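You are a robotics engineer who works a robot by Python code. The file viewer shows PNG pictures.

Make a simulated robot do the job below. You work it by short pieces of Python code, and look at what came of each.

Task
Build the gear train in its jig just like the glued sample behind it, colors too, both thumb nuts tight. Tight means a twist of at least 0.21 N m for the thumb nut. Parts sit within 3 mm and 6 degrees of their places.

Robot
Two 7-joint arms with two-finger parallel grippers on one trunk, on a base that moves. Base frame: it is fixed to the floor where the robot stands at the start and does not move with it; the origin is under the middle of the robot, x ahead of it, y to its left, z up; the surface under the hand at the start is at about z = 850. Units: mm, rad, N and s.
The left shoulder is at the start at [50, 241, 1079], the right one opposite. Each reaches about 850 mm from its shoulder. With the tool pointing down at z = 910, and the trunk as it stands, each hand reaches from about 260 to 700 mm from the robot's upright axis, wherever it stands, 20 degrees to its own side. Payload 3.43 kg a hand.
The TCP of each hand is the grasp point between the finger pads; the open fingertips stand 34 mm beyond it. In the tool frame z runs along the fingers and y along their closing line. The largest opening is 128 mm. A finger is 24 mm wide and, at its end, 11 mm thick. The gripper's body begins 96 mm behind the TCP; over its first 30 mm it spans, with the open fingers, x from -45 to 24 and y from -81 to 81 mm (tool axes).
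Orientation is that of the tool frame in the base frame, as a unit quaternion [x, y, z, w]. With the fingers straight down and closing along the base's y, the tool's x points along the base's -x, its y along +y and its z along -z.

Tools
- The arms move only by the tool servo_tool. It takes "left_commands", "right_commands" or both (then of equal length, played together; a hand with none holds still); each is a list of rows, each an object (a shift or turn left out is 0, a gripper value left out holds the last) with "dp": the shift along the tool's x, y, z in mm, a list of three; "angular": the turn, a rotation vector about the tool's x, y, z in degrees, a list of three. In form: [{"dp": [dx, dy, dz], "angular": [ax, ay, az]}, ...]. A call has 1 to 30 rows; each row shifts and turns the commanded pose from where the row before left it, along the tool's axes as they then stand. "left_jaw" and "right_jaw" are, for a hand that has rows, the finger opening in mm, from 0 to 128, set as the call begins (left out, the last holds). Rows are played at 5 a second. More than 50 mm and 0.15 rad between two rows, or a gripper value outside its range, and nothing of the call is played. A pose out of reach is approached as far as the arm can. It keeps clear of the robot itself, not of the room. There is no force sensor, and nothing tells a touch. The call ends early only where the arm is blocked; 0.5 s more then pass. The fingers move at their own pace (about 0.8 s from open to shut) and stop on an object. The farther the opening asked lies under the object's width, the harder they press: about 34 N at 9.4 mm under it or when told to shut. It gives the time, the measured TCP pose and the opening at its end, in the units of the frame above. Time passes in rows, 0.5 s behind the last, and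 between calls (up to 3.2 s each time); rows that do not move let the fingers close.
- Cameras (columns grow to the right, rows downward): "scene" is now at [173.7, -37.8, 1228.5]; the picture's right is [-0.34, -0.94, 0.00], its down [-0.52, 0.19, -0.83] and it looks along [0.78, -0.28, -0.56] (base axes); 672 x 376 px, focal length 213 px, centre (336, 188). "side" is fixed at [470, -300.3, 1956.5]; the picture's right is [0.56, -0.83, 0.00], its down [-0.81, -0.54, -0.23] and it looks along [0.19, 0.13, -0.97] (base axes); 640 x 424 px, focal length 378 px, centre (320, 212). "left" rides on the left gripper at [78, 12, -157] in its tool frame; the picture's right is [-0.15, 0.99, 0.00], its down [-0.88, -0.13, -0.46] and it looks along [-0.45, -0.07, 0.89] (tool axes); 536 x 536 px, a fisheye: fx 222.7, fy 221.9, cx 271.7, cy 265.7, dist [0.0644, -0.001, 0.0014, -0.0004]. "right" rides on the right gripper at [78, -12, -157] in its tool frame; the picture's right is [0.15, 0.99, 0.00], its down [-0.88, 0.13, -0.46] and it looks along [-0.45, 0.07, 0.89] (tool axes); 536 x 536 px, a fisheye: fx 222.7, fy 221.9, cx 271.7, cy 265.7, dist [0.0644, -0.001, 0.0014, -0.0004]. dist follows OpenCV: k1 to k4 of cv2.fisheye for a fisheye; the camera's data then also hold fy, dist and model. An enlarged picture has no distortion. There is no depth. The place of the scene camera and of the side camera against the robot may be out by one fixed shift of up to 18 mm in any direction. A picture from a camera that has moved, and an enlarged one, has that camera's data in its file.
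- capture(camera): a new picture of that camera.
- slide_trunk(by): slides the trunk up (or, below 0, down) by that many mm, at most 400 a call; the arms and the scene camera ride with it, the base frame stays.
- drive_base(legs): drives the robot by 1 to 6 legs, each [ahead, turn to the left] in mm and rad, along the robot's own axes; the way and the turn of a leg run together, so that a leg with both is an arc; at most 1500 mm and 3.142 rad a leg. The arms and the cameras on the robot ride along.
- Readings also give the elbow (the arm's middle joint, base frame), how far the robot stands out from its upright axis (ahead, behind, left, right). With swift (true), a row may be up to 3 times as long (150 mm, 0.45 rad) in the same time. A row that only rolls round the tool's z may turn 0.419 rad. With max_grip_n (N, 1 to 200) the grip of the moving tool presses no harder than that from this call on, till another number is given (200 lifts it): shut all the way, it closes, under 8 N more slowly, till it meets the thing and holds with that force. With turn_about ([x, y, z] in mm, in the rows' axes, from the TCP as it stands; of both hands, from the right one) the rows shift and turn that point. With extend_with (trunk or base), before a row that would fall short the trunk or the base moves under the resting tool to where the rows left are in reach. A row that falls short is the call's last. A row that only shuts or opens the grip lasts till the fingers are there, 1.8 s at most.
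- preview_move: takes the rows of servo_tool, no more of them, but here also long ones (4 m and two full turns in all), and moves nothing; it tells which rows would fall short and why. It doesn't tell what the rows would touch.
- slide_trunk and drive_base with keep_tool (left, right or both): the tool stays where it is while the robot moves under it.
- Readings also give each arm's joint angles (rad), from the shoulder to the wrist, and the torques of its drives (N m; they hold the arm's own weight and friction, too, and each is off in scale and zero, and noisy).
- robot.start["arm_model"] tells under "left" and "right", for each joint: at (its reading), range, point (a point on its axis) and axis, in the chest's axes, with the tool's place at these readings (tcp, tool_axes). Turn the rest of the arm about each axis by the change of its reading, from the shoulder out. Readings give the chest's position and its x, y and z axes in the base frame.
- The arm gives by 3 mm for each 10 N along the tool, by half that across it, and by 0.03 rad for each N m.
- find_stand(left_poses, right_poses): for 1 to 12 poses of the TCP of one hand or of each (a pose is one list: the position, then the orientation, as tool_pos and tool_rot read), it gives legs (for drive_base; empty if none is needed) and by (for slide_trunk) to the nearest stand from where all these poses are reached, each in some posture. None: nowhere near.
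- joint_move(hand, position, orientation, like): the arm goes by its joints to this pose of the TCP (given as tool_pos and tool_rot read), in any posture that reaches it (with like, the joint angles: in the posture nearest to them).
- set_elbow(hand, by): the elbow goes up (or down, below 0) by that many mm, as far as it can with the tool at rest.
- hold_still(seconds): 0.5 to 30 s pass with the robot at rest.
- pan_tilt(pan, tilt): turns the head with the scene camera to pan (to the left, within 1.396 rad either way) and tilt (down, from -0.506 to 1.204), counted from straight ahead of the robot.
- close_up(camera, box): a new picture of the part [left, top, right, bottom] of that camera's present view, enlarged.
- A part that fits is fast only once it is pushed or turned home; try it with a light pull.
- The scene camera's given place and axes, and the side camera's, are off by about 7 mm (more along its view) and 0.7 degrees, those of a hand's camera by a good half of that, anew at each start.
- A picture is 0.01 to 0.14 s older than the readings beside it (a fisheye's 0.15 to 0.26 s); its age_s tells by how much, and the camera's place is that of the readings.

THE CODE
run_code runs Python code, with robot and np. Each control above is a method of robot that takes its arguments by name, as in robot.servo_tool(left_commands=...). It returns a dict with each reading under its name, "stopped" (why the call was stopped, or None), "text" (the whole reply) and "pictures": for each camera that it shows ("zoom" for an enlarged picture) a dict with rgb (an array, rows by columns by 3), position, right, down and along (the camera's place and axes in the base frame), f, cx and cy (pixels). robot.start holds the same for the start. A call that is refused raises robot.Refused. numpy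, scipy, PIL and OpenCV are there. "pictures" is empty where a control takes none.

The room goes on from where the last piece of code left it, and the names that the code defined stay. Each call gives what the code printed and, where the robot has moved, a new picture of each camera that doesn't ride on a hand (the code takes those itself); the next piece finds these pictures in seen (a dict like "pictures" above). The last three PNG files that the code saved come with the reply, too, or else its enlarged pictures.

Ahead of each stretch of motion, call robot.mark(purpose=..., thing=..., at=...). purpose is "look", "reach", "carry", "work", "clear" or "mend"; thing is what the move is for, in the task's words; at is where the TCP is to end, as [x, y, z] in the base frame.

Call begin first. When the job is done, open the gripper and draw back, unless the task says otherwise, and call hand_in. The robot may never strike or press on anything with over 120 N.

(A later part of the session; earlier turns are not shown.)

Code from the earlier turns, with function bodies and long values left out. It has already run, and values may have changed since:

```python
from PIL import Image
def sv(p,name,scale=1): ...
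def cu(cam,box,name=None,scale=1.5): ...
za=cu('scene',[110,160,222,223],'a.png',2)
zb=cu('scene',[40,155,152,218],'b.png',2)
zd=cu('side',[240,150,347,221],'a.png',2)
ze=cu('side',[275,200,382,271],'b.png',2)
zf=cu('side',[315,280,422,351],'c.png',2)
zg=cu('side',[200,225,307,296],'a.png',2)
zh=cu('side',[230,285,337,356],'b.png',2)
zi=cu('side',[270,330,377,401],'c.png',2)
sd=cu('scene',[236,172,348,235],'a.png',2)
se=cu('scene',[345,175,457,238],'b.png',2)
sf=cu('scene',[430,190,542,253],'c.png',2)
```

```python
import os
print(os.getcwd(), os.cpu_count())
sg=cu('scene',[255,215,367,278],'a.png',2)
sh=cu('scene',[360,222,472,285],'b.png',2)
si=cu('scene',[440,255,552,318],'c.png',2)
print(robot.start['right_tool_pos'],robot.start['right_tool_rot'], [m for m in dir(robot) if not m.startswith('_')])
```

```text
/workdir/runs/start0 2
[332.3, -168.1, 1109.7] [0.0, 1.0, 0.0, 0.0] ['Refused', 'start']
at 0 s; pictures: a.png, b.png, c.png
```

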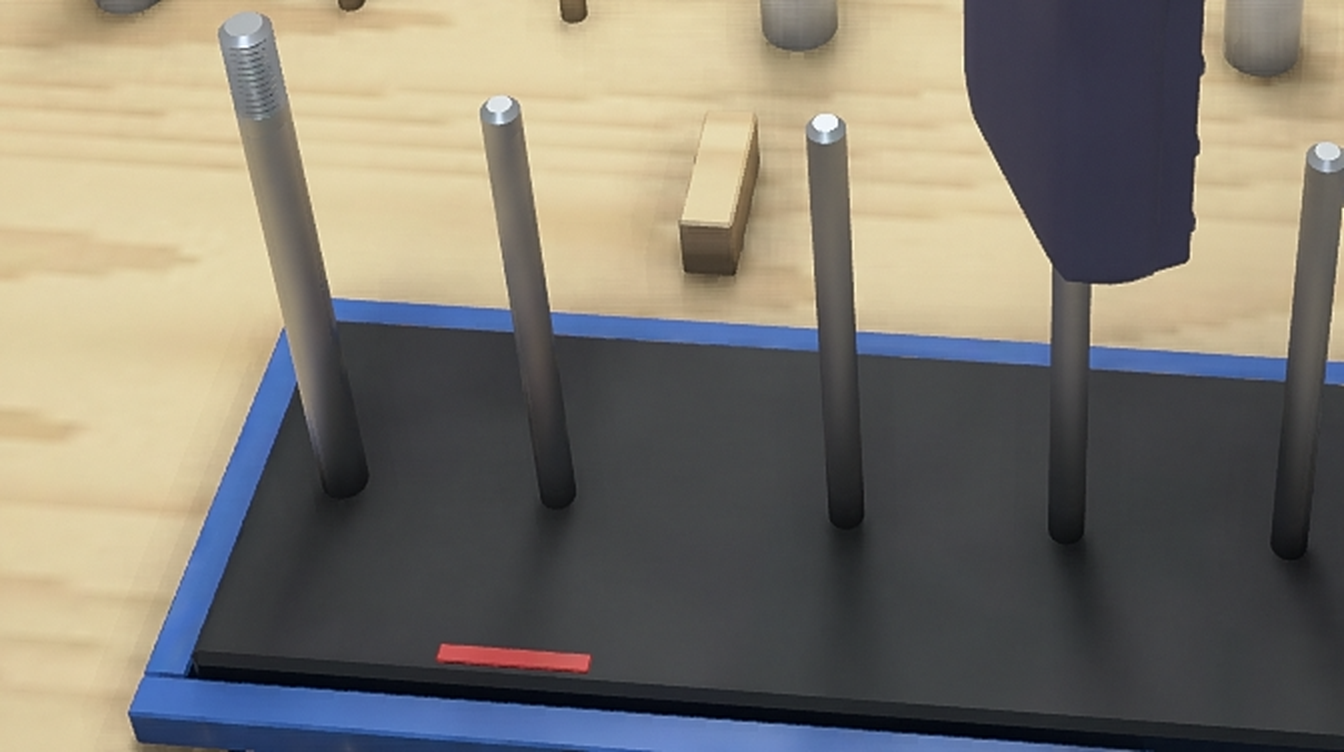

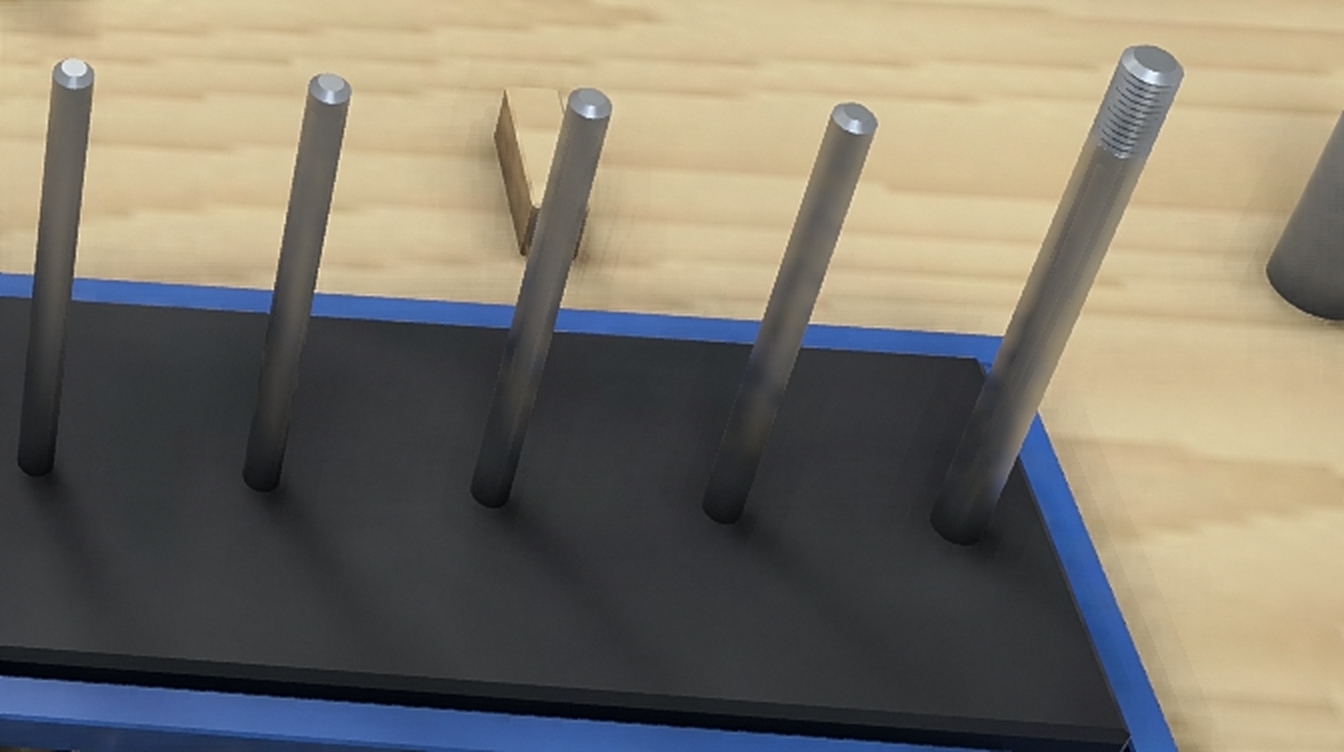

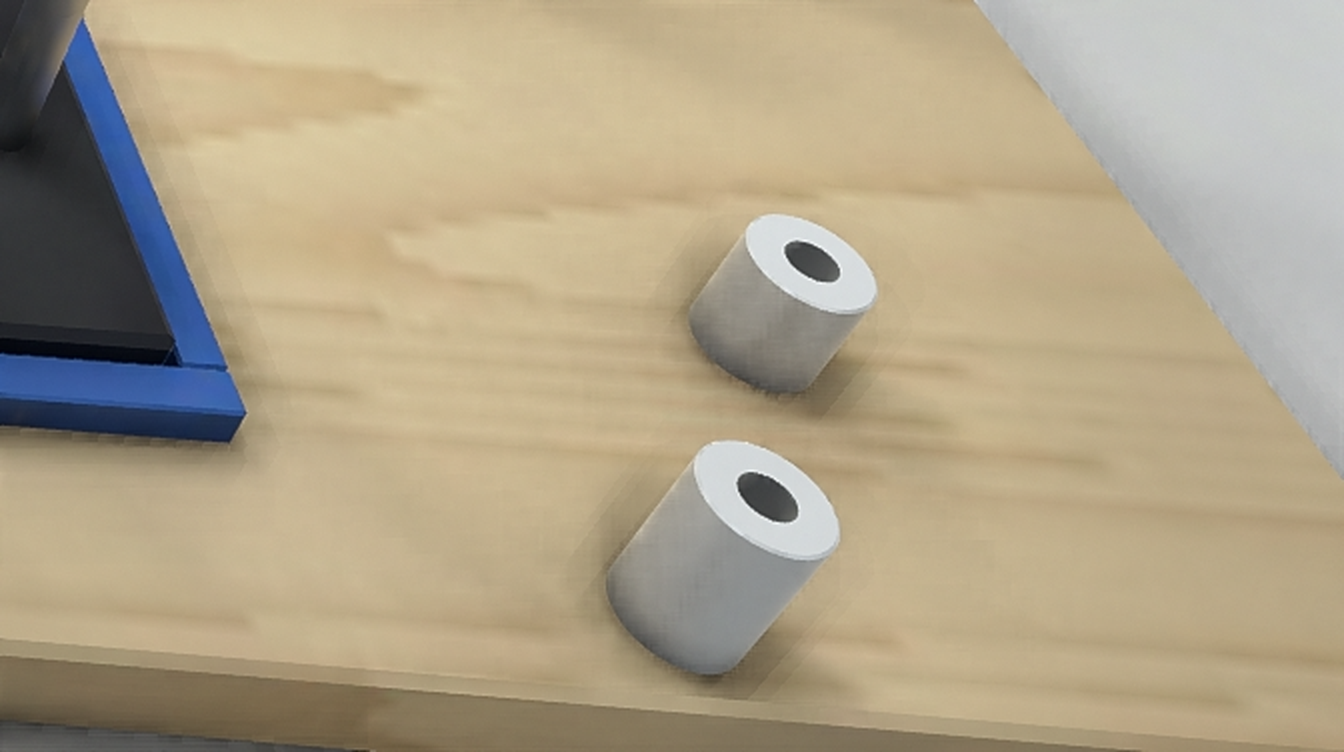

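```python
ra=cu('right',[90,140,200,250],'a.png',2)
rb=cu('right',[170,190,280,300],'b.png',2)
rc=cu('right',[250,230,350,330],'c.png',2)
print({a:(b if a!='rgb' else b.shape) for a,b in ra.items()})
```

```text
{'position': array([ 255. , -179.4, 1266.5]), 'right': array([-1.461e-01,  9.893e-01, -4.000e-04]), 'down': array([0.8798, 0.13  , 0.4572]), 'along': array([ 0.4524,  0.0664, -0.8894]), 'f': 676.1, 'cx': 760.3, 'cy': 556.5, 'age_s': 0.171, 'rgb': (536, 536, 3)}
at 0 s; pictures: a.png, b.png, c.png
```

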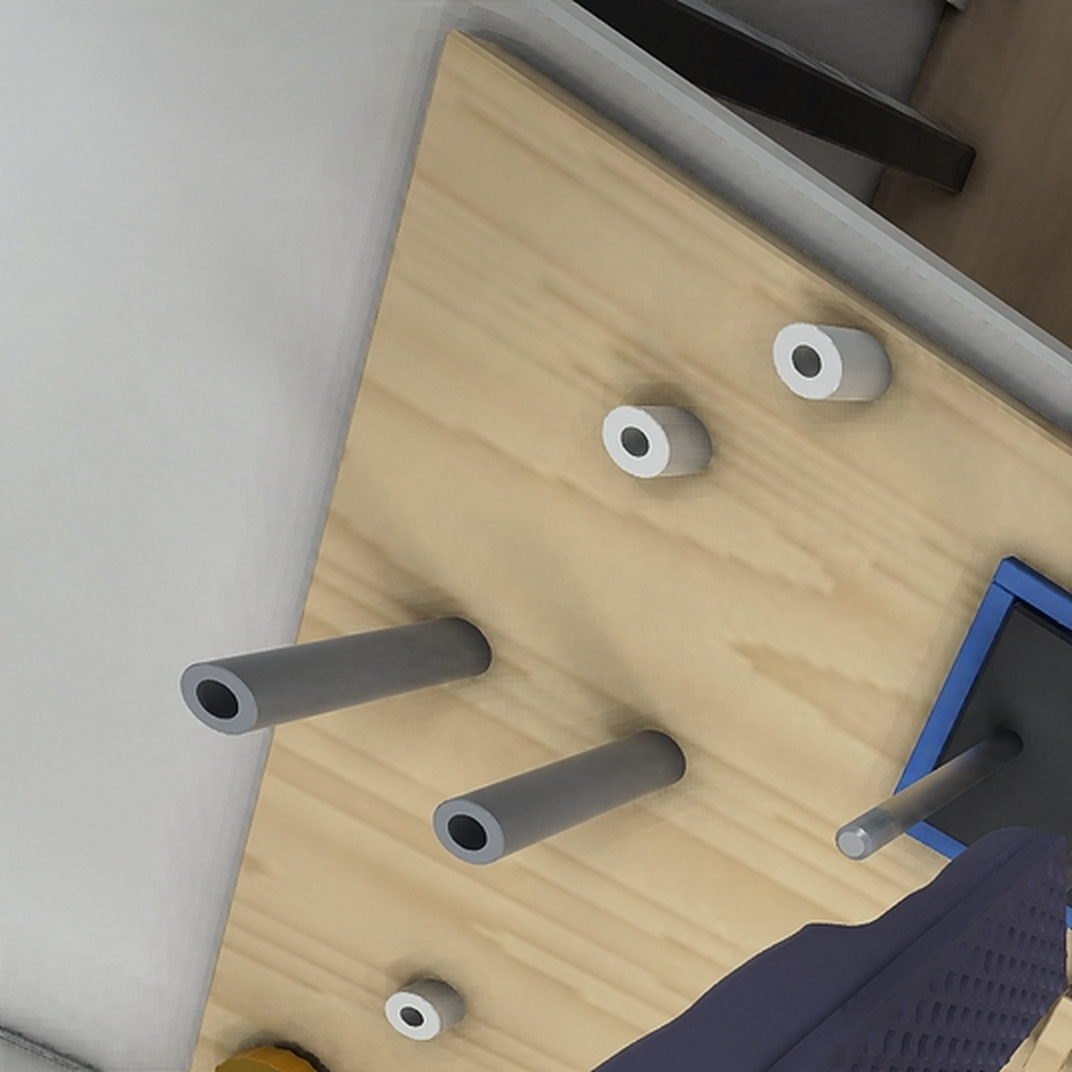

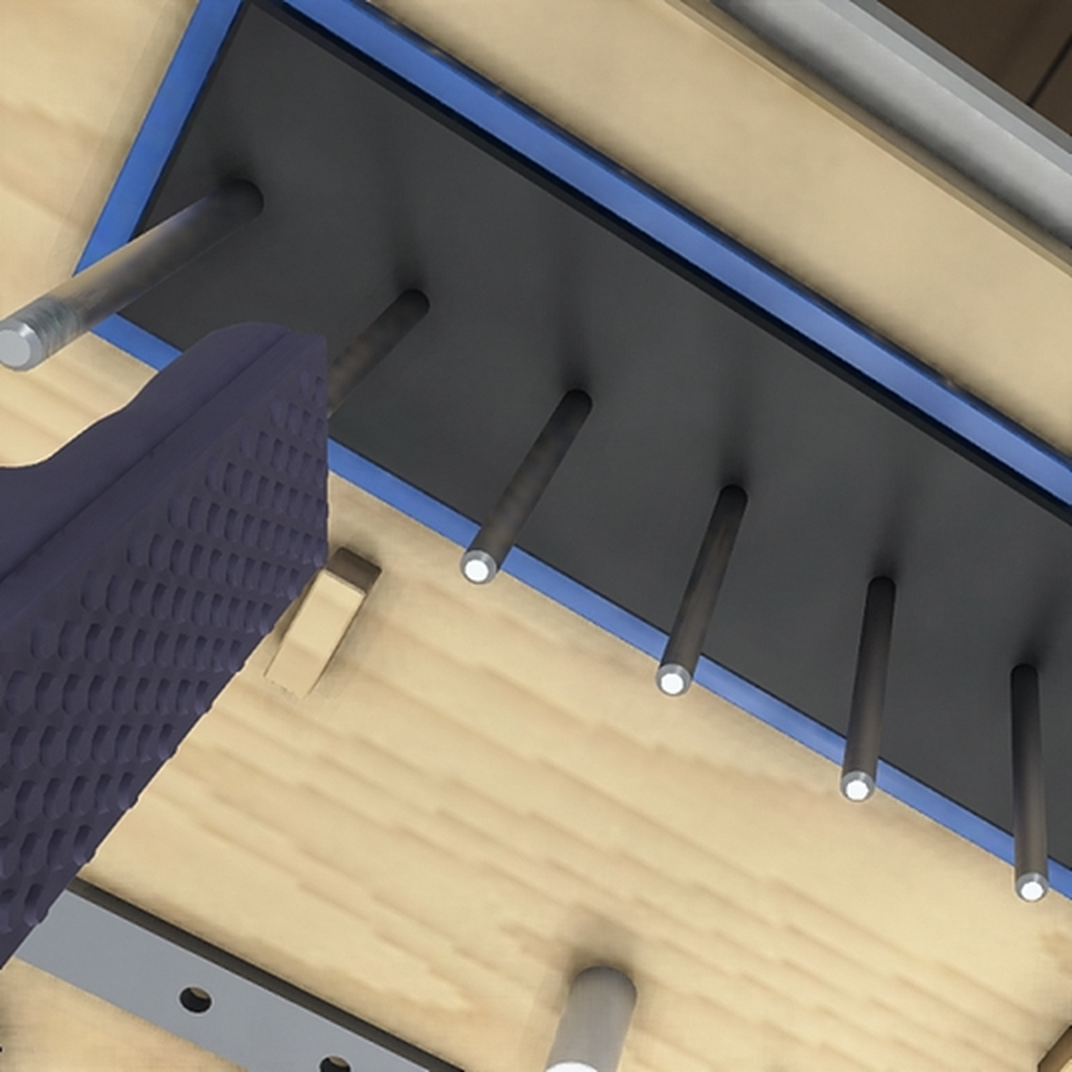

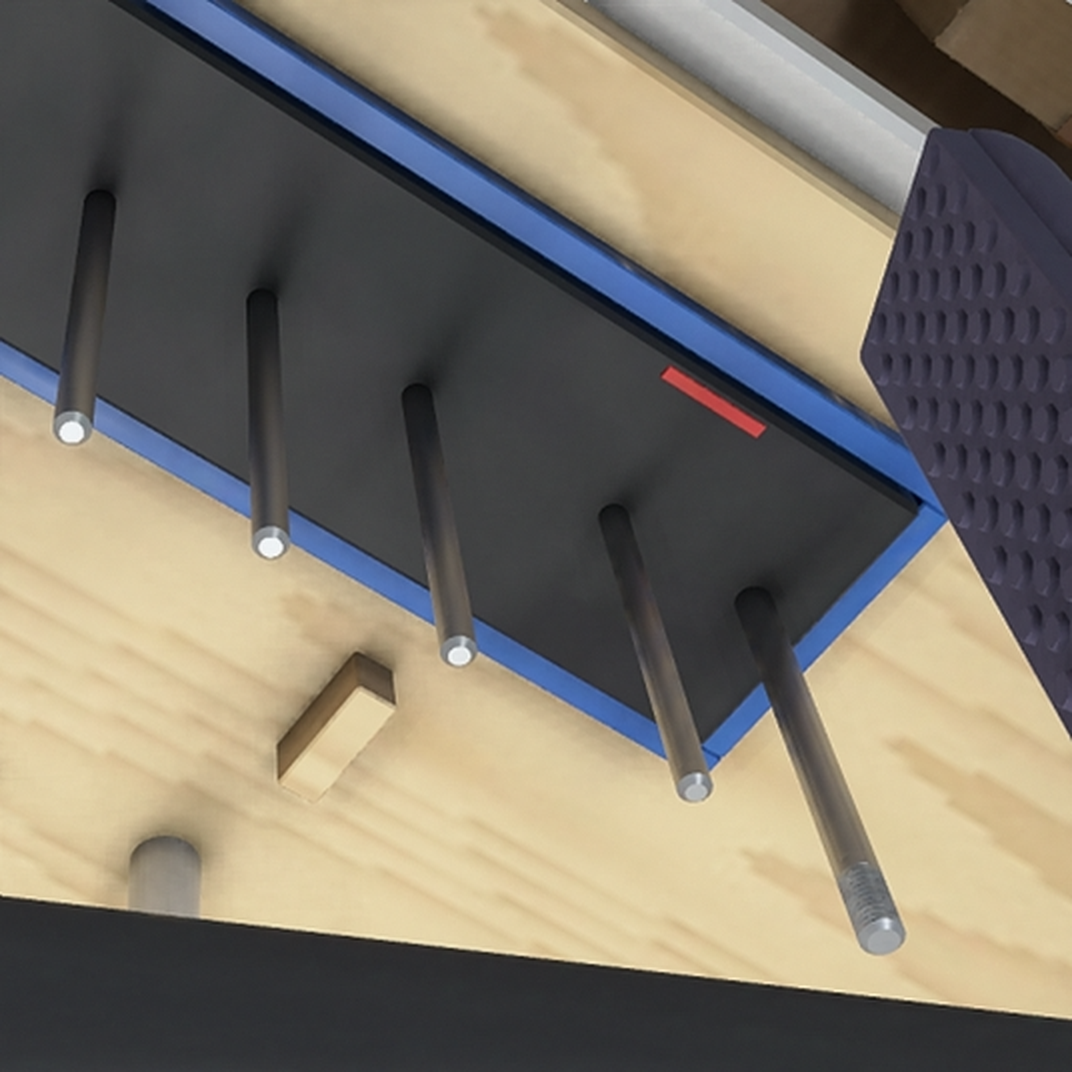

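```python
import cv2, pickle
from scipy.spatial.transform import Rotation as Rot
from scipy.optimize import least_squares
np.set_printoptions(precision=2,suppress=True,linewidth=160)
def camR(p):
    R=np.stack([p['right'],p['down'],p['along']],1); u,s,vt=np.linalg.svd(R); return u@vt
# observations: (pic, camkey, name, u, v)
OBS=[]
def add(pic,key,d,s=2):
    for n,(u,v) in d.items(): OBS.append((pic,key,n,u/s,v/s))
add(zd,'side',dict(green=(598,211),orange=(768,489),purple=(944,777),S1=(433,357),S2=(317,525),nutA=(493,630),peg1=(246,413),peg2=(435,733),B1=(728,822)))
add(ze,'side',dict(purple=(526,179),teal=(706,475),red=(892,782),crank=(842,808),B1=(310,226),B2=(385,349),B3=(460,475),B4=(537,602),B5=(615,731),Bc1=(329,162),Bc2=(245,213),S3=(196,433),S4=(409,799),peg3=(114,301),peg4=(312,638)))
add(zf,'side',dict(blue=(608,139),yellow=(807,463),B7=(296,38),B8=(404,217),B9=(487,353),Bc3=(557,373),Bc4=(473,428),S5=(716,754),nutB=(999,751)))
add(zg,'side',dict(P0=(426,173),P1=(516,321),P2=(621,511),P3=(700,655),P4=(781,802),red1=(445,394),red2=(491,481)))
add(zh,'side',dict(P4=(423,85),P5=(505,233),P6=(588,384),P7=(673,538),P8=(754,701),J3=(996,636),J4=(676,839)))
add(zi,'side',dict(postA=(757,344),postB=(895,586),S7=(221,580),S6=(467,602),P8=(276,162),S5=(1253,157)))
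add(sd,'scene0',dict(green=(316,150),orange=(656,164),purple=(1002,179),S1=(273,320),S2=(313,324),nutA=(541,390),S3=(1013,322),B1=(882,359),P0=(471,538),P1=(726,618),P2=(1052,635),peg1=(136,466),peg2=(574,487),peg3=(798,498),Bc1=(841,326),Bc2=(821,391)))
add(se,'scene0',dict(blue=(787,190),yellow=(1165,206),S4=(197,381),B5=(223,353),B6=(387,361),B7=(553,369),B8=(777,379),B9=(946,387),P4=(253,629),P5=(508,643),P6=(768,659),P7=(1032,673),crank=(429,159),Bc3=(988,356),Bc4=(1018,425)))
add(sf,'scene0',dict(S5=(429,217),postA=(652,332),postB=(1014,351),P8=(317,440),yellow=(152,27)))
add(sg,'scene0',dict(P0=(244,25),P1=(499,104),P2=(825,122),P4=(1327,151),red1=(437,661),red2=(589,671)))
add(sh,'scene0',dict(P4=(74,67),P5=(330,82),P6=(590,97),P7=(854,112),P8=(1151,59)))
add(si,'scene0',dict(S6=(812,261),S7=(767,497),J4=(246,413)))
add(ra,'right0',dict(S7=(805,361),S6=(634,441),postB=(216,698),postA=(467,831),P8=(852,843),S5=(411,1016),J4=(1005,557)))
add(rb,'right0',dict(P8=(14,348),P6=(476,570),P5=(672,683),P4=(856,789),P3=(1031,890),B7=(195,999)))
add(rc,'right0',dict(P4=(71,432),P3=(270,546),P2=(459,655),P1=(696,790),P0=(881,939),red1=(766,427),red2=(669,366)))
def corr(pic,c):
    # c: 6 (dpos in camera axes, drot deg in camera axes)
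    R=camR(pic); return pic['position']+R@c[:3], R@Rot.from_rotvec(np.radians(c[3:])).as_matrix()
def proj(pic,X,c=np.zeros(6)):
    p,R=corr(pic,c); Y=(np.asarray(X,float)-p)@R
    return np.stack([pic['cx']+pic['f']*Y[...,0]/Y[...,2], pic['cy']+pic['f']*Y[...,1]/Y[...,2]],-1)
def ray(pic,uv,c=np.zeros(6)):
    p,R=corr(pic,c); d=R@np.array([(uv[0]-pic['cx'])/pic['f'],(uv[1]-pic['cy'])/pic['f'],1]); return p,d/np.linalg.norm(d)
def onz(pic,uv,z,c=np.zeros(6)):
    p,d=ray(pic,uv,c); return p+d*(z-p[2])/d[2]
names=sorted({o[2] for o in OBS}); keys=['side','scene0','right0']
x0=np.concatenate([np.zeros(18)]+[onz(*[(o[0],o[3:5]) for o in OBS if o[2]==n][0],890) for n in names])
groups=[['P%d'%i for i in range(1,8)],['P0','P8'],['B%d'%i for i in range(1,10)]+['Bc1','Bc2','Bc3','Bc4'],['green','orange','purple','teal','blue','yellow'],['postA','postB'],['nutA','nutB'],['peg1','peg2','peg3','peg4'],['J3','J4'],['red1','red2']]
def res(x):
    C={k:x[6*i:6*i+6] for i,k in enumerate(keys)}; P={n:x[18+3*i:21+3*i] for i,n in enumerate(names)}
    r=[]
    for pic,k,n,u,v in OBS: r+=list((proj(pic,P[n],C[k])-[u,v])/0.4)
    for k,s,a in [('side',12,.6),('scene0',12,.6),('right0',2.5,.3)]: r+=list(C[k][:3]/s)+list(C[k][3:]/a)
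    for g in groups:
        z=np.array([P[n][2] for n in g]); r+=list((z-z.mean())/0.05)
    r.append((P['red'][2]-(P['green'][2]-7))/1)
    return np.array(r)
s=least_squares(res,x0); print(np.sqrt(np.mean(s.fun**2)))
C={k:s.x[6*i:6*i+6] for i,k in enumerate(keys)}; P={n:s.x[18+3*i:21+3*i] for i,n in enumerate(names)}
print(C)
for n in names: print(n,P[n])
print([round(np.linalg.norm((P['P%d'%i]-P['P%d'%(i+1)])[:2]),2) for i in range(8)])
print([round(np.linalg.norm((P['B%d'%i]-P['B%d'%(i+1)])[:2]),2) for i in range(1,9)])
for j,o in enumerate(OBS):
    if np.abs(s.fun[2*j:2*j+2]).max()>2: print(o[1:3],s.fun[2*j:2*j+2]*.4)
```

```text
0.6027945378706256
{'side': array([ 6.27, -2.19,  0.94, -0.29,  0.12,  0.13]), 'scene0': array([-1.86, -8.84, 13.04, -0.08,  0.07,  0.54]), 'right0': array([ 0.46, -0.75, -0.4 , -0.08,  0.15, -0.1 ])}
B1 [ 638.43 -130.18  878.7 ]
B2 [ 623.22 -162.66  878.69]
B3 [ 607.78 -195.    878.69]
B4 [ 592.59 -227.46  878.69]
B5 [ 577.43 -259.99  878.7 ]
B6 [ 562.25 -292.42  878.69]
B7 [ 546.8  -324.83  878.69]
B8 [ 526.53 -368.15  878.7 ]
B9 [ 511.39 -400.61  878.69]
Bc1 [ 654.09 -124.78  878.69]
Bc2 [ 632.2  -114.92  878.69]
Bc3 [ 516.73 -416.37  878.7 ]
Bc4 [ 495.64 -406.67  878.68]
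J3 [ 384.03 -345.53  879.16]
J4 [ 307.81 -309.88  879.16]
P0 [483.1  -37.64 984.43]
P1 [467.83 -69.92 971.52]
P2 [ 447.51 -113.14  971.54]
P3 [ 432.05 -145.56  971.52]
P4 [ 416.71 -177.97  971.53]
P5 [ 401.4  -210.26  971.52]
P6 [ 386.   -242.59  971.51]
P7 [ 370.68 -274.91  971.51]
P8 [ 355.26 -307.29  984.46]
S1 [694.26  -3.3  884.69]
S2 [637.36 -14.73 920.52]
S3 [ 575.86 -144.28  929.43]
S4 [ 534.92 -230.68  911.65]
S5 [ 466.07 -489.99  884.84]
S6 [ 292.06 -394.41  893.07]
S7 [ 267.59 -346.85  901.78]
blue [ 566.42 -396.53  895.9 ]
crank [ 588.67 -314.37  910.27]
green [745.61 -18.62 895.9 ]
nutA [645.01 -56.34 886.04]
nutB [ 502.13 -542.37  886.04]
orange [709.85 -94.2  895.91]
peg1 [657.18  27.92 880.53]
peg2 [616.74 -58.26 880.54]
peg3 [ 596.36 -101.51  880.54]
peg4 [ 555.42 -187.81  880.54]
postA [ 377.3  -411.72  952.04]
postB [ 353.85 -461.29  952.03]
purple [ 673.99 -169.77  895.9 ]
red [ 602.6  -321.04  888.9 ]
red1 [443.83 -45.48 884.5 ]
red2 [433.69 -67.01 884.52]
teal [ 638.08 -245.17  895.9 ]
yellow [ 530.6  -472.27  895.9 ]
[np.float64(35.71), np.float64(47.76), np.float64(35.91), np.float64(35.86), np.float64(35.73), np.float64(35.82), np.float64(35.77), np.float64(35.86)]
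[np.float64(35.86), np.float64(35.84), np.float64(35.84), np.float64(35.89), np.float64(35.81), np.float64(35.91), np.float64(47.82), np.float64(35.82)]
('side', 'P8') [-0.09 -0.81]
('right0', 'J4') [-1.3   0.41]
at 0 s; pictures: none, as the robot has not moved
```

```python
from scipy.ndimage import map_coordinates, gaussian_filter
def res2(x):
    P={n:x[18+3*i:21+3*i] for i,n in enumerate(names)}
    return np.concatenate([res(x),[(np.linalg.norm((P['P0']-P['P8'])[:2])-300)/0.05,(np.linalg.norm((P['B1']-P['B9'])[:2])-300)/0.05]])
s=least_squares(res2,s.x); 
C={k:s.x[6*i:6*i+6] for i,k in enumerate(keys)}; P={n:s.x[18+3*i:21+3*i] for i,n in enumerate(names)}
print(C); print({n:P[n] for n in names})
def circ(c,r,n=72,a0=0,a1=360):
    a=np.radians(np.linspace(a0,a1,n)); return np.asarray(c)+np.stack([r*np.cos(a),r*np.sin(a),0*a],1)
def zfrom(pic,c,xy,r,uv):
    # height at which a circle (xy,r) passes through pixel uv, on its side near the camera
    p,d=ray(pic,uv,c); a=d[:2]@d[:2]; b=2*d[:2]@(p[:2]-xy[:2]); cc=(p[:2]-xy[:2])@(p[:2]-xy[:2])-r*r
    t=(-b-np.sqrt(b*b-4*a*cc))/2/a; return (p+t*d)[2]
def rad(pic,c,X,uv): return np.linalg.norm(onz(pic,np.array(uv)/2,X[2],c)-X)
cs=C['scene0']
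print('r S7',rad(si,cs,P['S7'],(840,524)),rad(si,cs,P['S7'],(694,468)),'hole',rad(si,cs,P['S7'],(798,507)))
print('r S3',rad(sd,cs,P['S3'],(1054,324)),rad(sd,cs,P['S3'],(974,322)))
print('r post',rad(sf,cs,P['postA'],(709,349)),rad(sf,cs,P['postA'],(594,320)),'hole',rad(sf,cs,P['postA'],(683,339)))
print('r nut',rad(sd,cs,P['nutA'],(614,385)),rad(sd,cs,P['nutA'],(473,402)),'hole',rad(sd,cs,P['nutA'],(561,389)))
for n,pic,uv,r in [('S7',si,(700,675),8),('S6',si,(780,393),8),('S3',sd,(1026,563),8),('S2',sd,(350,526),8),('S1',sd,(270,380),8),('S4',se,(188,552),8),('S5',sf,(425,284),8),('postA',sf,(495,701),8),('postB',sf,(820,721),8),('peg2',sd,(577,523),2.6),('P2',sg,(846,529),3),('P4',sh,(36,476),3),('P0',sg,(345,498),4),('nutA',sd,(541,465),15)]:
    z=zfrom(pic,cs,P[n],r,np.array(uv)/2); print(n,round(z,2),round(P[n][2]-z,2))
# bridge thickness, gear levels
for n,pic,uv in [('Bc2',sd,(823,410)),('Bc4',se,(1014,445))]:
    p,d=ray(pic,np.array(uv)/2,cs); t=np.linalg.norm(P[n][:2]-p[:2])/np.linalg.norm(d[:2]); print(n,(p+t*d),P[n])
print('bridge w,l',np.linalg.norm(P['Bc1']-P['Bc2']),np.linalg.norm(P['Bc3']-P['Bc4']),np.linalg.norm(P['Bc2']-P['Bc4']))
```

```text
{'side': array([ 8.37, -3.66, -1.89, -0.3 ,  0.07,  0.15]), 'scene0': array([-2.5 , -8.12, 12.71, -0.05,  0.08,  0.54]), 'right0': array([ 0.49, -0.85, -0.32, -0.1 ,  0.15, -0.09])}
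{'B1': array([ 640.19, -129.92,  876.9 ]), 'B2': array([ 624.94, -162.5 ,  876.89]), 'B3': array([ 609.42, -194.99,  876.89]), 'B4': array([ 594.17, -227.6 ,  876.89]), 'B5': array([ 578.93, -260.27,  876.9 ]), 'B6': array([ 563.67, -292.83,  876.89]), 'B7': array([ 548.15, -325.41,  876.89]), 'B8': array([ 527.79, -368.92,  876.9 ]), 'B9': array([ 512.6 , -401.45,  876.9 ]), 'Bc1': array([ 655.95, -124.44,  876.89]), 'Bc2': array([ 633.96, -114.54,  876.89]), 'Bc3': array([ 517.95, -417.35,  876.9 ]), 'Bc4': array([ 496.76, -407.61,  876.88]), 'J3': array([ 384.63, -346.21,  877.23]), 'J4': array([ 308.08, -310.38,  877.23]), 'P0': array([484.32, -36.84, 982.88]), 'P1': array([468.91, -69.3 , 969.94]), 'P2': array([ 448.49, -112.75,  969.96]), 'P3': array([ 432.95, -145.32,  969.94]), 'P4': array([ 417.53, -177.9 ,  969.95]), 'P5': array([ 402.15, -210.35,  969.94]), 'P6': array([ 386.67, -242.84,  969.92]), 'P7': array([ 371.27, -275.32,  969.93]), 'P8': array([ 355.78, -307.9 ,  982.9 ]), 'S1': array([696.33,  -2.4 , 882.89]), 'S2': array([639.21, -13.87, 918.82]), 'S3': array([ 577.42, -144.05,  927.76]), 'S4': array([ 536.26, -230.84,  909.92]), 'S5': array([ 467.05, -491.3 ,  883.04]), 'S6': array([ 292.25, -395.33,  891.19]), 'S7': array([ 267.67, -347.55,  899.92]), 'blue': array([ 567.87, -397.44,  894.18]), 'crank': array([ 590.24, -314.92,  908.59]), 'green': array([747.91, -17.81, 894.18]), 'nutA': array([646.86, -55.69, 884.23]), 'nutB': array([ 503.28, -543.9 ,  884.23]), 'orange': array([711.98, -93.73, 894.19]), 'peg1': array([659.08,  28.97, 878.69]), 'peg2': array([618.45, -57.61, 878.7 ]), 'peg3': array([ 597.97, -101.06,  878.71]), 'peg4': array([ 556.83, -187.76,  878.7 ]), 'postA': array([ 377.91, -412.77,  950.43]), 'postB': array([ 354.34, -462.57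,  950.42]), 'purple': array([ 675.95, -169.66,  894.18]), 'red': array([ 604.21, -321.61,  887.18]), 'red1': array([444.74, -44.76, 882.62]), 'red2': array([434.55, -66.38, 882.63]), 'teal': array([ 639.86, -245.41,  894.18]), 'yellow': array([ 531.88, -473.52,  894.18])}
r S7 7.911593274339534 8.112946855094325 hole 3.3832989909521514
r S3 8.15566854097575 7.68237664814466
r post 7.9374085209714105 8.127618242464965 hole 4.414254308796886
r nut 15.673695719500968 14.483322085309368 hole 4.282025364053084
S7 869.93 29.99
S6 870.5 20.69
S3 871.52 56.24
S2 871.53 47.29
S1 871.86 11.03
S4 871.69 38.23
S5 871.24 11.8
postA 871.1 79.33
postB 870.93 79.49
peg2 871.01 7.69
P2 882.27 87.68
P4 882.36 87.59
P0 882.71 100.17
nutA 875.51 8.72
Bc2 [ 634.02 -114.19  871.52] [ 633.96 -114.54  876.89]
Bc4 [ 496.55 -407.79  871.28] [ 496.76 -407.61  876.88]
bridge w,l 24.11391709378568 23.319287919145765 323.5988851379212
at 0 s; pictures: none, as the robot has not moved
```

```python
def crop(pic,box,name,scale=4):
    im=Image.fromarray(pic['rgb']).crop(box); im=im.resize((im.width*scale,im.height*scale),Image.BICUBIC); im.save(name)
crop(sd,(220,50,400,250),'a.png',5)
crop(za,(130,20,520,320),'b.png',3)
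zs=cu('side',[170,110,277,181],'c.png',2)
```

```text
at 0 s; pictures: a.png, b.png, c.png
```

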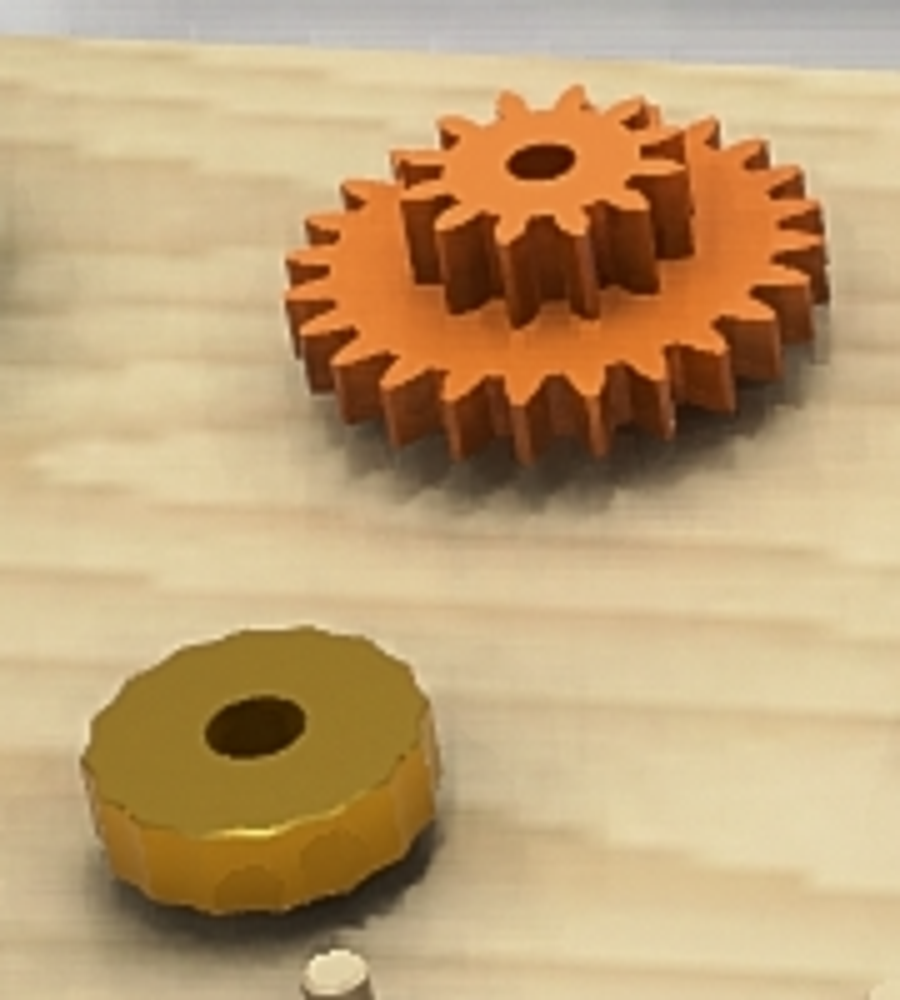

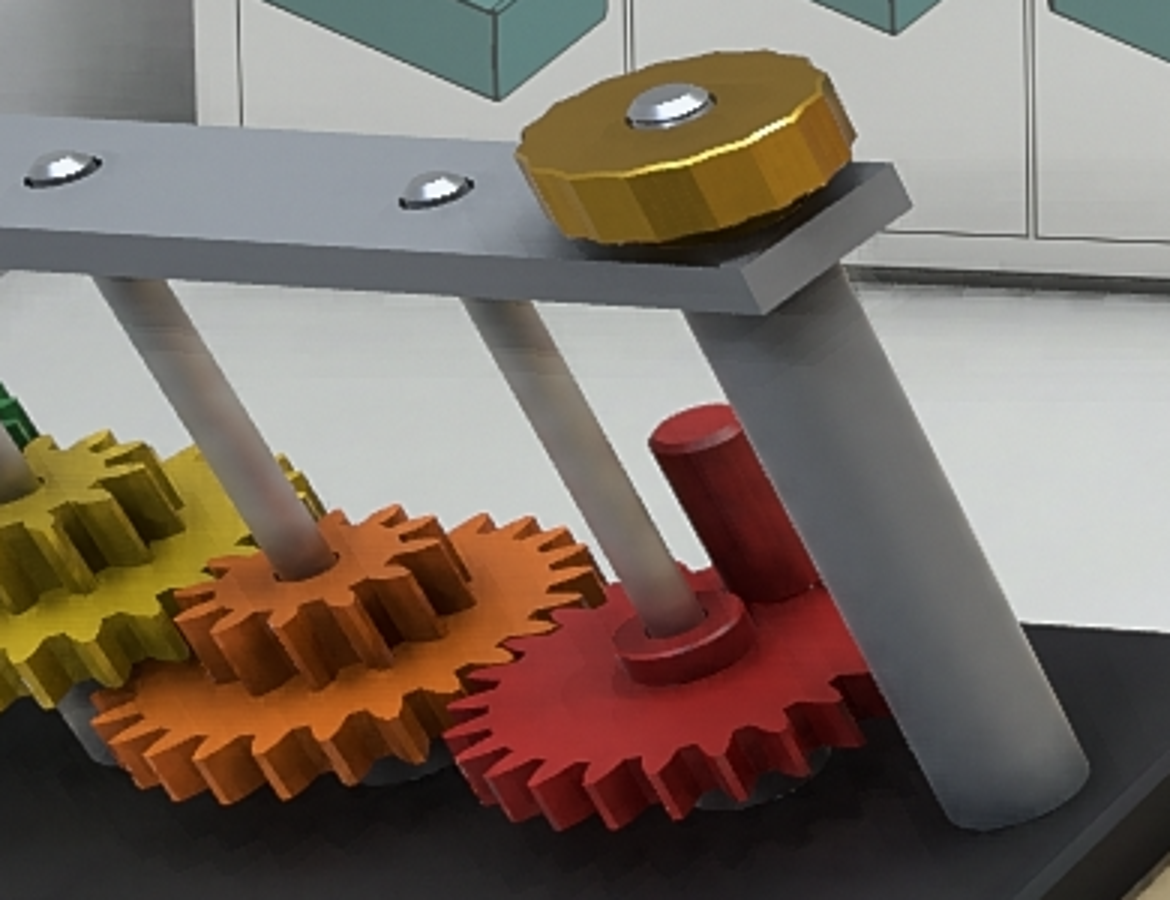

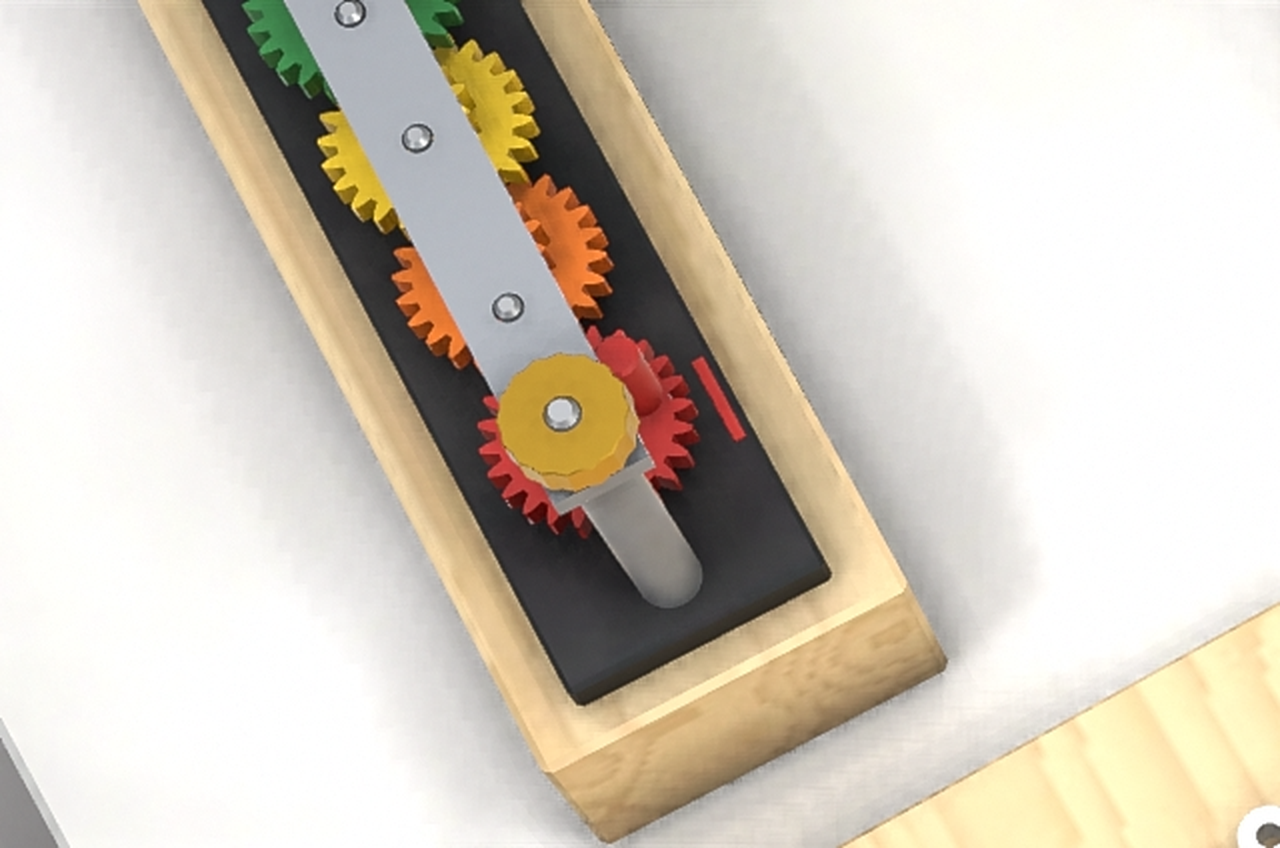

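```python
J=(P['P0']+P['P8'])/2; el=(P['P0']-P['P8']); el[2]=0; el/=np.linalg.norm(el); en=np.array([el[1],-el[0],0])
print(J,en,np.degrees(np.arctan2(en[1],en[0])))
def nl(X): return np.array([(X-J)@en,(X-J)@el,X[2]])
def fray(pic,uv):
    K=np.array([[pic['f'],0,pic['cx']],[0,pic['fy'],pic['cy']],[0,0,1]])
    u=cv2.fisheye.undistortPoints(np.array([[uv]],float),K,np.array(pic['dist']))[0,0]
    d=camR(pic)@np.array([u[0],u[1],1]); return pic['position'],d/np.linalg.norm(d)
def fonz(pic,uv,z):
    p,d=fray(pic,uv); return p+d*(z-p[2])/d[2]
L0=robot.start['pictures']['left']; R0=robot.start['pictures']['right']
for n,uv,z in [('wheelR',(340,280),50),('wheelL',(462,255),50),('box front top',(300,392),250),('box front0',(300,392),0),('box corner',(457,393),250),('box2',(540,420),150),('table edge',(450,462),850)]:
    X=fonz(L0,np.array(uv)/1.8,z); print(n,X,nl(X))
for n,uv,z in [('wheelR',(520,260),50),('wheelL',(640,283),50),('table edge',(450,340),850)]:
    X=fonz(R0,np.array(uv)/1.8,z); print(n,X,nl(X))
print('origin',nl(np.zeros(3)))
cu('scene',[150,290,560,376],'a.png',2)
cu('left',[70,60,380,290],'b.png',2)
# sample levels
Sm={}
def tri(l):
    A=np.zeros((3,3));b=np.zeros(3)
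    for pic,uv,c in l:
        p,d=ray(pic,np.array(uv)/2,c); M=np.eye(3)-np.outer(d,d); A+=M;b+=M@p
    return np.linalg.solve(A,b)
sp=[tri([(za,a,cs),(zs,b,C['side'])]) for a,b in [((706,105),(561,412)),((550,162),(507,305)),((302,149),(417,137)),((118,139),(349,11))]]
print([nl(x) for x in sp])
crk=tri([(za,(723,326),cs),(zs,(618,355),C['side'])]); print('crank',nl(crk))
d_=(sp[3]-sp[1]); d_[2]=0; d_/=np.linalg.norm(d_); print('dir',d_, 'crank dir rel row',np.degrees(np.arctan2(*(crk-sp[1])[1::-1])-np.arctan2(d_[1],d_[0])))
def zat(pic,uv,xy):
    p,d=ray(pic,np.array(uv)/2,cs); t=(xy[:2]-p[:2])@d[:2]/(d[:2]@d[:2]); return (p+t*d)[2]
ztop=np.mean([x[2] for x in sp[1:]])
for n,pic,uv,s_ in [('red',za,(710,452),0),('orange',za,(464,415),48),('yellow',za,(265,368),84),('green',za,(67,314),120),('teal',zb,(700,322),156),('blue',zb,(497,270),192)]:
    print(n, round(zat(pic,uv,sp[1]+d_*s_)-ztop+88,1))
```

```text
[ 420.05 -172.37  982.89] [ 0.9  -0.43  0.  ] -25.370224768272365
wheelR [ 157.34 -253.81   50.  ] [-202.47 -186.15   50.  ]
wheelL [158.96 108.97  50.  ] [-356.45  142.34   50.  ]
box front top [ 431.54 -368.85  250.  ] [  94.57 -172.61  250.  ]
box front0 [ 474.36 -503.96    0.  ] [ 191.15 -276.35    0.  ]
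box corner [510.25  50.98 250.  ] [-14.2  240.45 250.  ]
box2 [649.   261.77 150.  ] [ 20.85 490.37 150.  ]
table edge [435.2  101.15 850.  ] [-103.51  253.63  850.  ]
wheelR [ 166.95 -103.81   50.  ] [-258.06  -46.5    50.  ]
wheelL [160.04 259.73  50.  ] [-420.07  279.02   50.  ]
table edge [ 314.92 -211.08  850.  ] [-78.4  -80.02 850.  ]
origin [-453.39  -24.23    0.  ]
[array([  81.23,  390.28, 1023.06]), array([  82.32,  426.5 , 1009.75]), array([  83.53,  474.13, 1009.61]), array([  84.45,  510.32, 1009.58])]
crank [ 97.51 426.58 965.38]
dir [0.45 0.89 0.  ] crank dir rel row -88.2439006268154
red 25.5
orange 30.5
yellow 38.8
green 48.3
teal 57.5
blue 66.6
at 0 s; pictures: a.png, b.png
```

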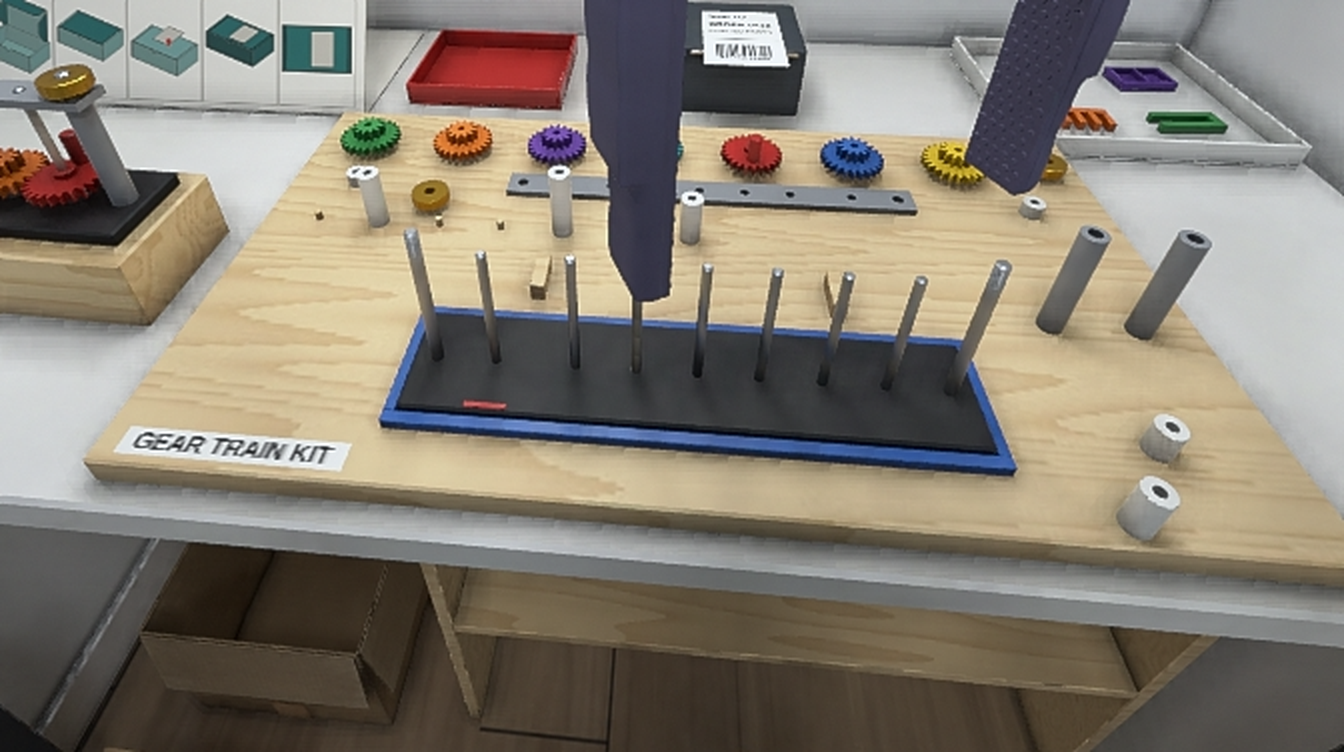

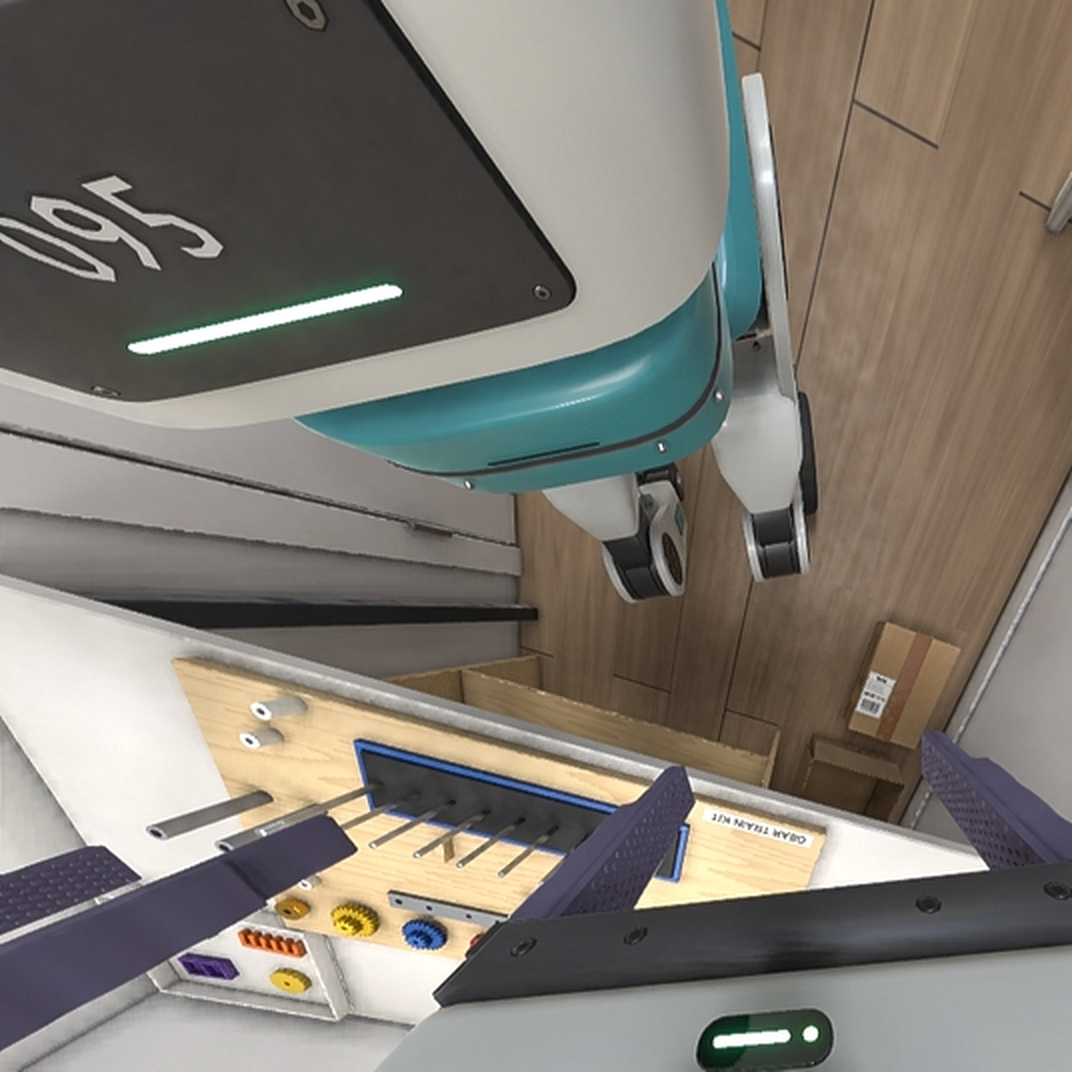

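```python
AM=robot.start['arm_model']
def fk(h,q):
    m=AM[h]; R=np.eye(3); t=np.zeros(3); pts=[]
    for i in range(7):
        a=np.array(m['axis'][i]); a/=np.linalg.norm(a); p=np.array(m['point'][i])
        pts.append(R@p+t)
        Ri=Rot.from_rotvec(a*(q[i]-m['at'][i])).as_matrix(); t=R@(p-Ri@p)+t; R=R@Ri
    return R@np.array(m['tcp'])+t, R@np.array(m['tool_axes']).T, pts
def Rdown(psi):
    a=np.radians(psi); x=np.array([np.cos(a),np.sin(a),0]); z=np.array([0,0,-1.]); return np.stack([x,np.cross(z,x),z],1)
def ik(h,p,R,q0):
    rg=np.array(AM[h]['range'])
    def f(q):
        pp,RR,_=fk(h,q); return np.concatenate([pp-p,200*Rot.from_matrix(RR@R.T).as_rotvec(),0.3*(q-q0)*[1,1,1,1,1,1,0.1]])
    s=least_squares(f,np.clip(q0,rg[:,0]+1e-3,rg[:,1]-1e-3),bounds=(rg[:,0],rg[:,1])); return s.x,np.linalg.norm(s.fun[:6])
for n in ['S1','S2','S3','S4','S5','S6','S7','postA','postB','nutA','nutB','green','teal','red','yellow']: print(n,nl(P[n]))
print('sign foot', nl(onz(sd,np.array([303,118])/2,850,cs)), 'sign top',nl(tri([(seen['scene'] if 'scene' in seen else robot.start['pictures']['scene'],(262*2,88*2),cs),(robot.start['pictures']['side'],(349*2,84*2),C['side'])])))
for nb,dz in [(-355,0),(-355,80)]:
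  print('--',nb,dz)
  for h,psi,pts in [('right',90,[(230,28,912),(230,-56,912),(234,-300,912),(-62,-224,915),(0,150,1060),(0,150,925),(0,-150,1060),(0,0,1030),(0,114,925),(0,-114,925)]),('left',270,[(230,280,912),(230,112,912),(230,28,912),(177,272,908),(0,114,1030),(0,114,925),(0,-114,1030),(0,-114,980),(0,150,1020)])]:
    for n_,l_,z_ in pts:
        q,e=ik(h,np.array([n_-nb,l_+24,z_-1078.7-dz]),Rdown(psi),np.array(AM[h]['at'])); print(h,(n_,l_,z_),q,round(e,1))
```

```text
S1 [176.81 271.95 882.89]
S2 [130.11 237.11 918.82]
S3 [130.06  93.02 927.76]
S4 [130.06  -3.04 909.92]
S5 [ 179.12 -268.04  883.04]
S6 [ -19.94 -256.21  891.19]
S7 [ -62.62 -223.58  899.92]
postA [  64.93 -235.27  950.43]
postB [  64.97 -290.37  950.42]
nutA [154.94 202.61 884.23]
nutB [ 234.39 -300.04  884.23]
green [230.02 280.13 894.18]
teal [229.91  28.18 894.18]
red [230.35 -55.94 887.18]
yellow [ 230.08 -224.19  894.18]
sign foot [311.21 324.28 850.  ] sign top [ 439.37  315.71 1117.82]
-- -355 0
right (230, 28, 912) [ 1.7  -0.4  -1.58  0.2  -1.49  1.67 -0.97] 2.0
right (230, -56, 912) [ 1.74  0.02 -1.66  0.79 -1.39  1.62 -0.8 ] 0.0
right (234, -300, 912) [ 1.74  0.59 -1.65  1.07 -1.46  1.65 -1.09] 0.0
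right (-62, -224, 915) [ 1.76  1.   -1.46  2.41 -1.3   1.67 -0.15] 0.0
right (0, 150, 1060) [ 2.1  -0.37 -1.44  0.96 -1.12  1.79 -0.15] 0.0
right (0, 150, 925) [ 1.84 -0.32 -1.57  1.23 -1.3   1.57 -0.03] 0.0
right (0, -150, 1060) [ 2.    0.6  -1.34  1.88 -1.07  1.89 -0.17] 0.0
right (0, 0, 1030) [ 1.97  0.15 -1.4   1.64 -1.15  1.76 -0.01] 0.0
right (0, 114, 925) [ 1.82 -0.19 -1.56  1.39 -1.32  1.58  0.02] 0.0
right (0, -114, 925) [ 1.76  0.55 -1.49  2.05 -1.35  1.65 -0.05] 0.0
left (230, 280, 912) [ 1.77  0.65 -1.7   1.08  1.71 -1.63  2.  ] 0.0
left (230, 112, 912) [ 1.76  0.31 -1.69  1.04  1.75 -1.61  2.29] 0.0
left (230, 28, 912) [ 1.75  0.08 -1.69  0.86  1.78 -1.61  2.34] 0.0
left (177, 272, 908) [ 1.77  0.8  -1.67  1.42  1.7  -1.64  2.18] 0.0
left (0, 114, 1030) [ 1.99  0.67 -1.42  1.96  2.05 -1.81  2.95] 0.0
left (0, 114, 925) [ 1.8   0.72 -1.54  2.12  1.82 -1.64  2.99] 0.0
left (0, -114, 1030) [ 2.22 -0.05 -1.68  1.43  2.23 -1.54  3.  ] 0.0
left (0, -114, 980) [ 2.22 -0.06 -1.81  1.52  2.25 -1.38  3.  ] 0.0
left (0, 150, 1020) [ 1.98  0.79 -1.43  2.02  2.03 -1.82  2.88] 0.0
-- -355 80
right (230, 28, 912) [ 1.57 -0.38 -1.74  0.25 -1.41  1.53 -0.94] 0.0
right (230, -56, 912) [ 1.61  0.03 -1.71  0.83 -1.45  1.5  -0.78] 0.0
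right (234, -300, 912) [ 1.61  0.6  -1.68  1.11 -1.5   1.5  -1.07] 0.0
right (-62, -224, 915) [ 1.58  1.02 -1.62  2.44 -1.59  1.54 -0.14] 0.0
right (0, 150, 1060) [ 1.94 -0.33 -1.51  1.15 -1.22  1.65 -0.06] 0.0
right (0, 150, 925) [ 1.68 -0.32 -1.68  1.27 -1.43  1.47  0.  ] 0.0
right (0, -150, 1060) [ 1.85  0.66 -1.41  2.04 -1.22  1.76 -0.14] 0.0
right (0, 0, 1030) [ 1.83  0.17 -1.49  1.77 -1.3   1.64  0.04] 0.0
right (0, 114, 925) [ 1.67 -0.2  -1.66  1.43 -1.46  1.47  0.05] 0.0
right (0, -114, 925) [ 1.61  0.56 -1.61  2.09 -1.55  1.54 -0.04] 0.0
left (230, 280, 912) [ 1.63  0.66 -1.73  1.12  1.67 -1.48  2.02] 0.0
left (230, 112, 912) [ 1.63  0.32 -1.73  1.07  1.69 -1.48  2.3 ] 0.0
left (230, 28, 912) [ 1.63  0.09 -1.74  0.89  1.72 -1.48  2.36] 0.0
left (177, 272, 908) [ 1.64  0.81 -1.72  1.44  1.63 -1.48  2.19] 0.0
left (0, 114, 1030) [ 1.85  0.71 -1.5   2.1   1.88 -1.68  2.98] 0.0
left (0, 114, 925) [ 1.72  0.72 -1.73  2.16  1.63 -1.46  3.  ] 0.0
left (0, -114, 1030) [ 2.22 -0.08 -1.88  1.56  2.25 -1.28  3.  ] 0.0
left (0, -114, 980) [ 2.2  -0.13 -2.    1.6   2.26 -1.13  3.  ] 0.0
left (0, 150, 1020) [ 1.83  0.84 -1.52  2.14  1.85 -1.68  2.9 ] 0.0
at 0 s; pictures: none, as the robot has not moved
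```

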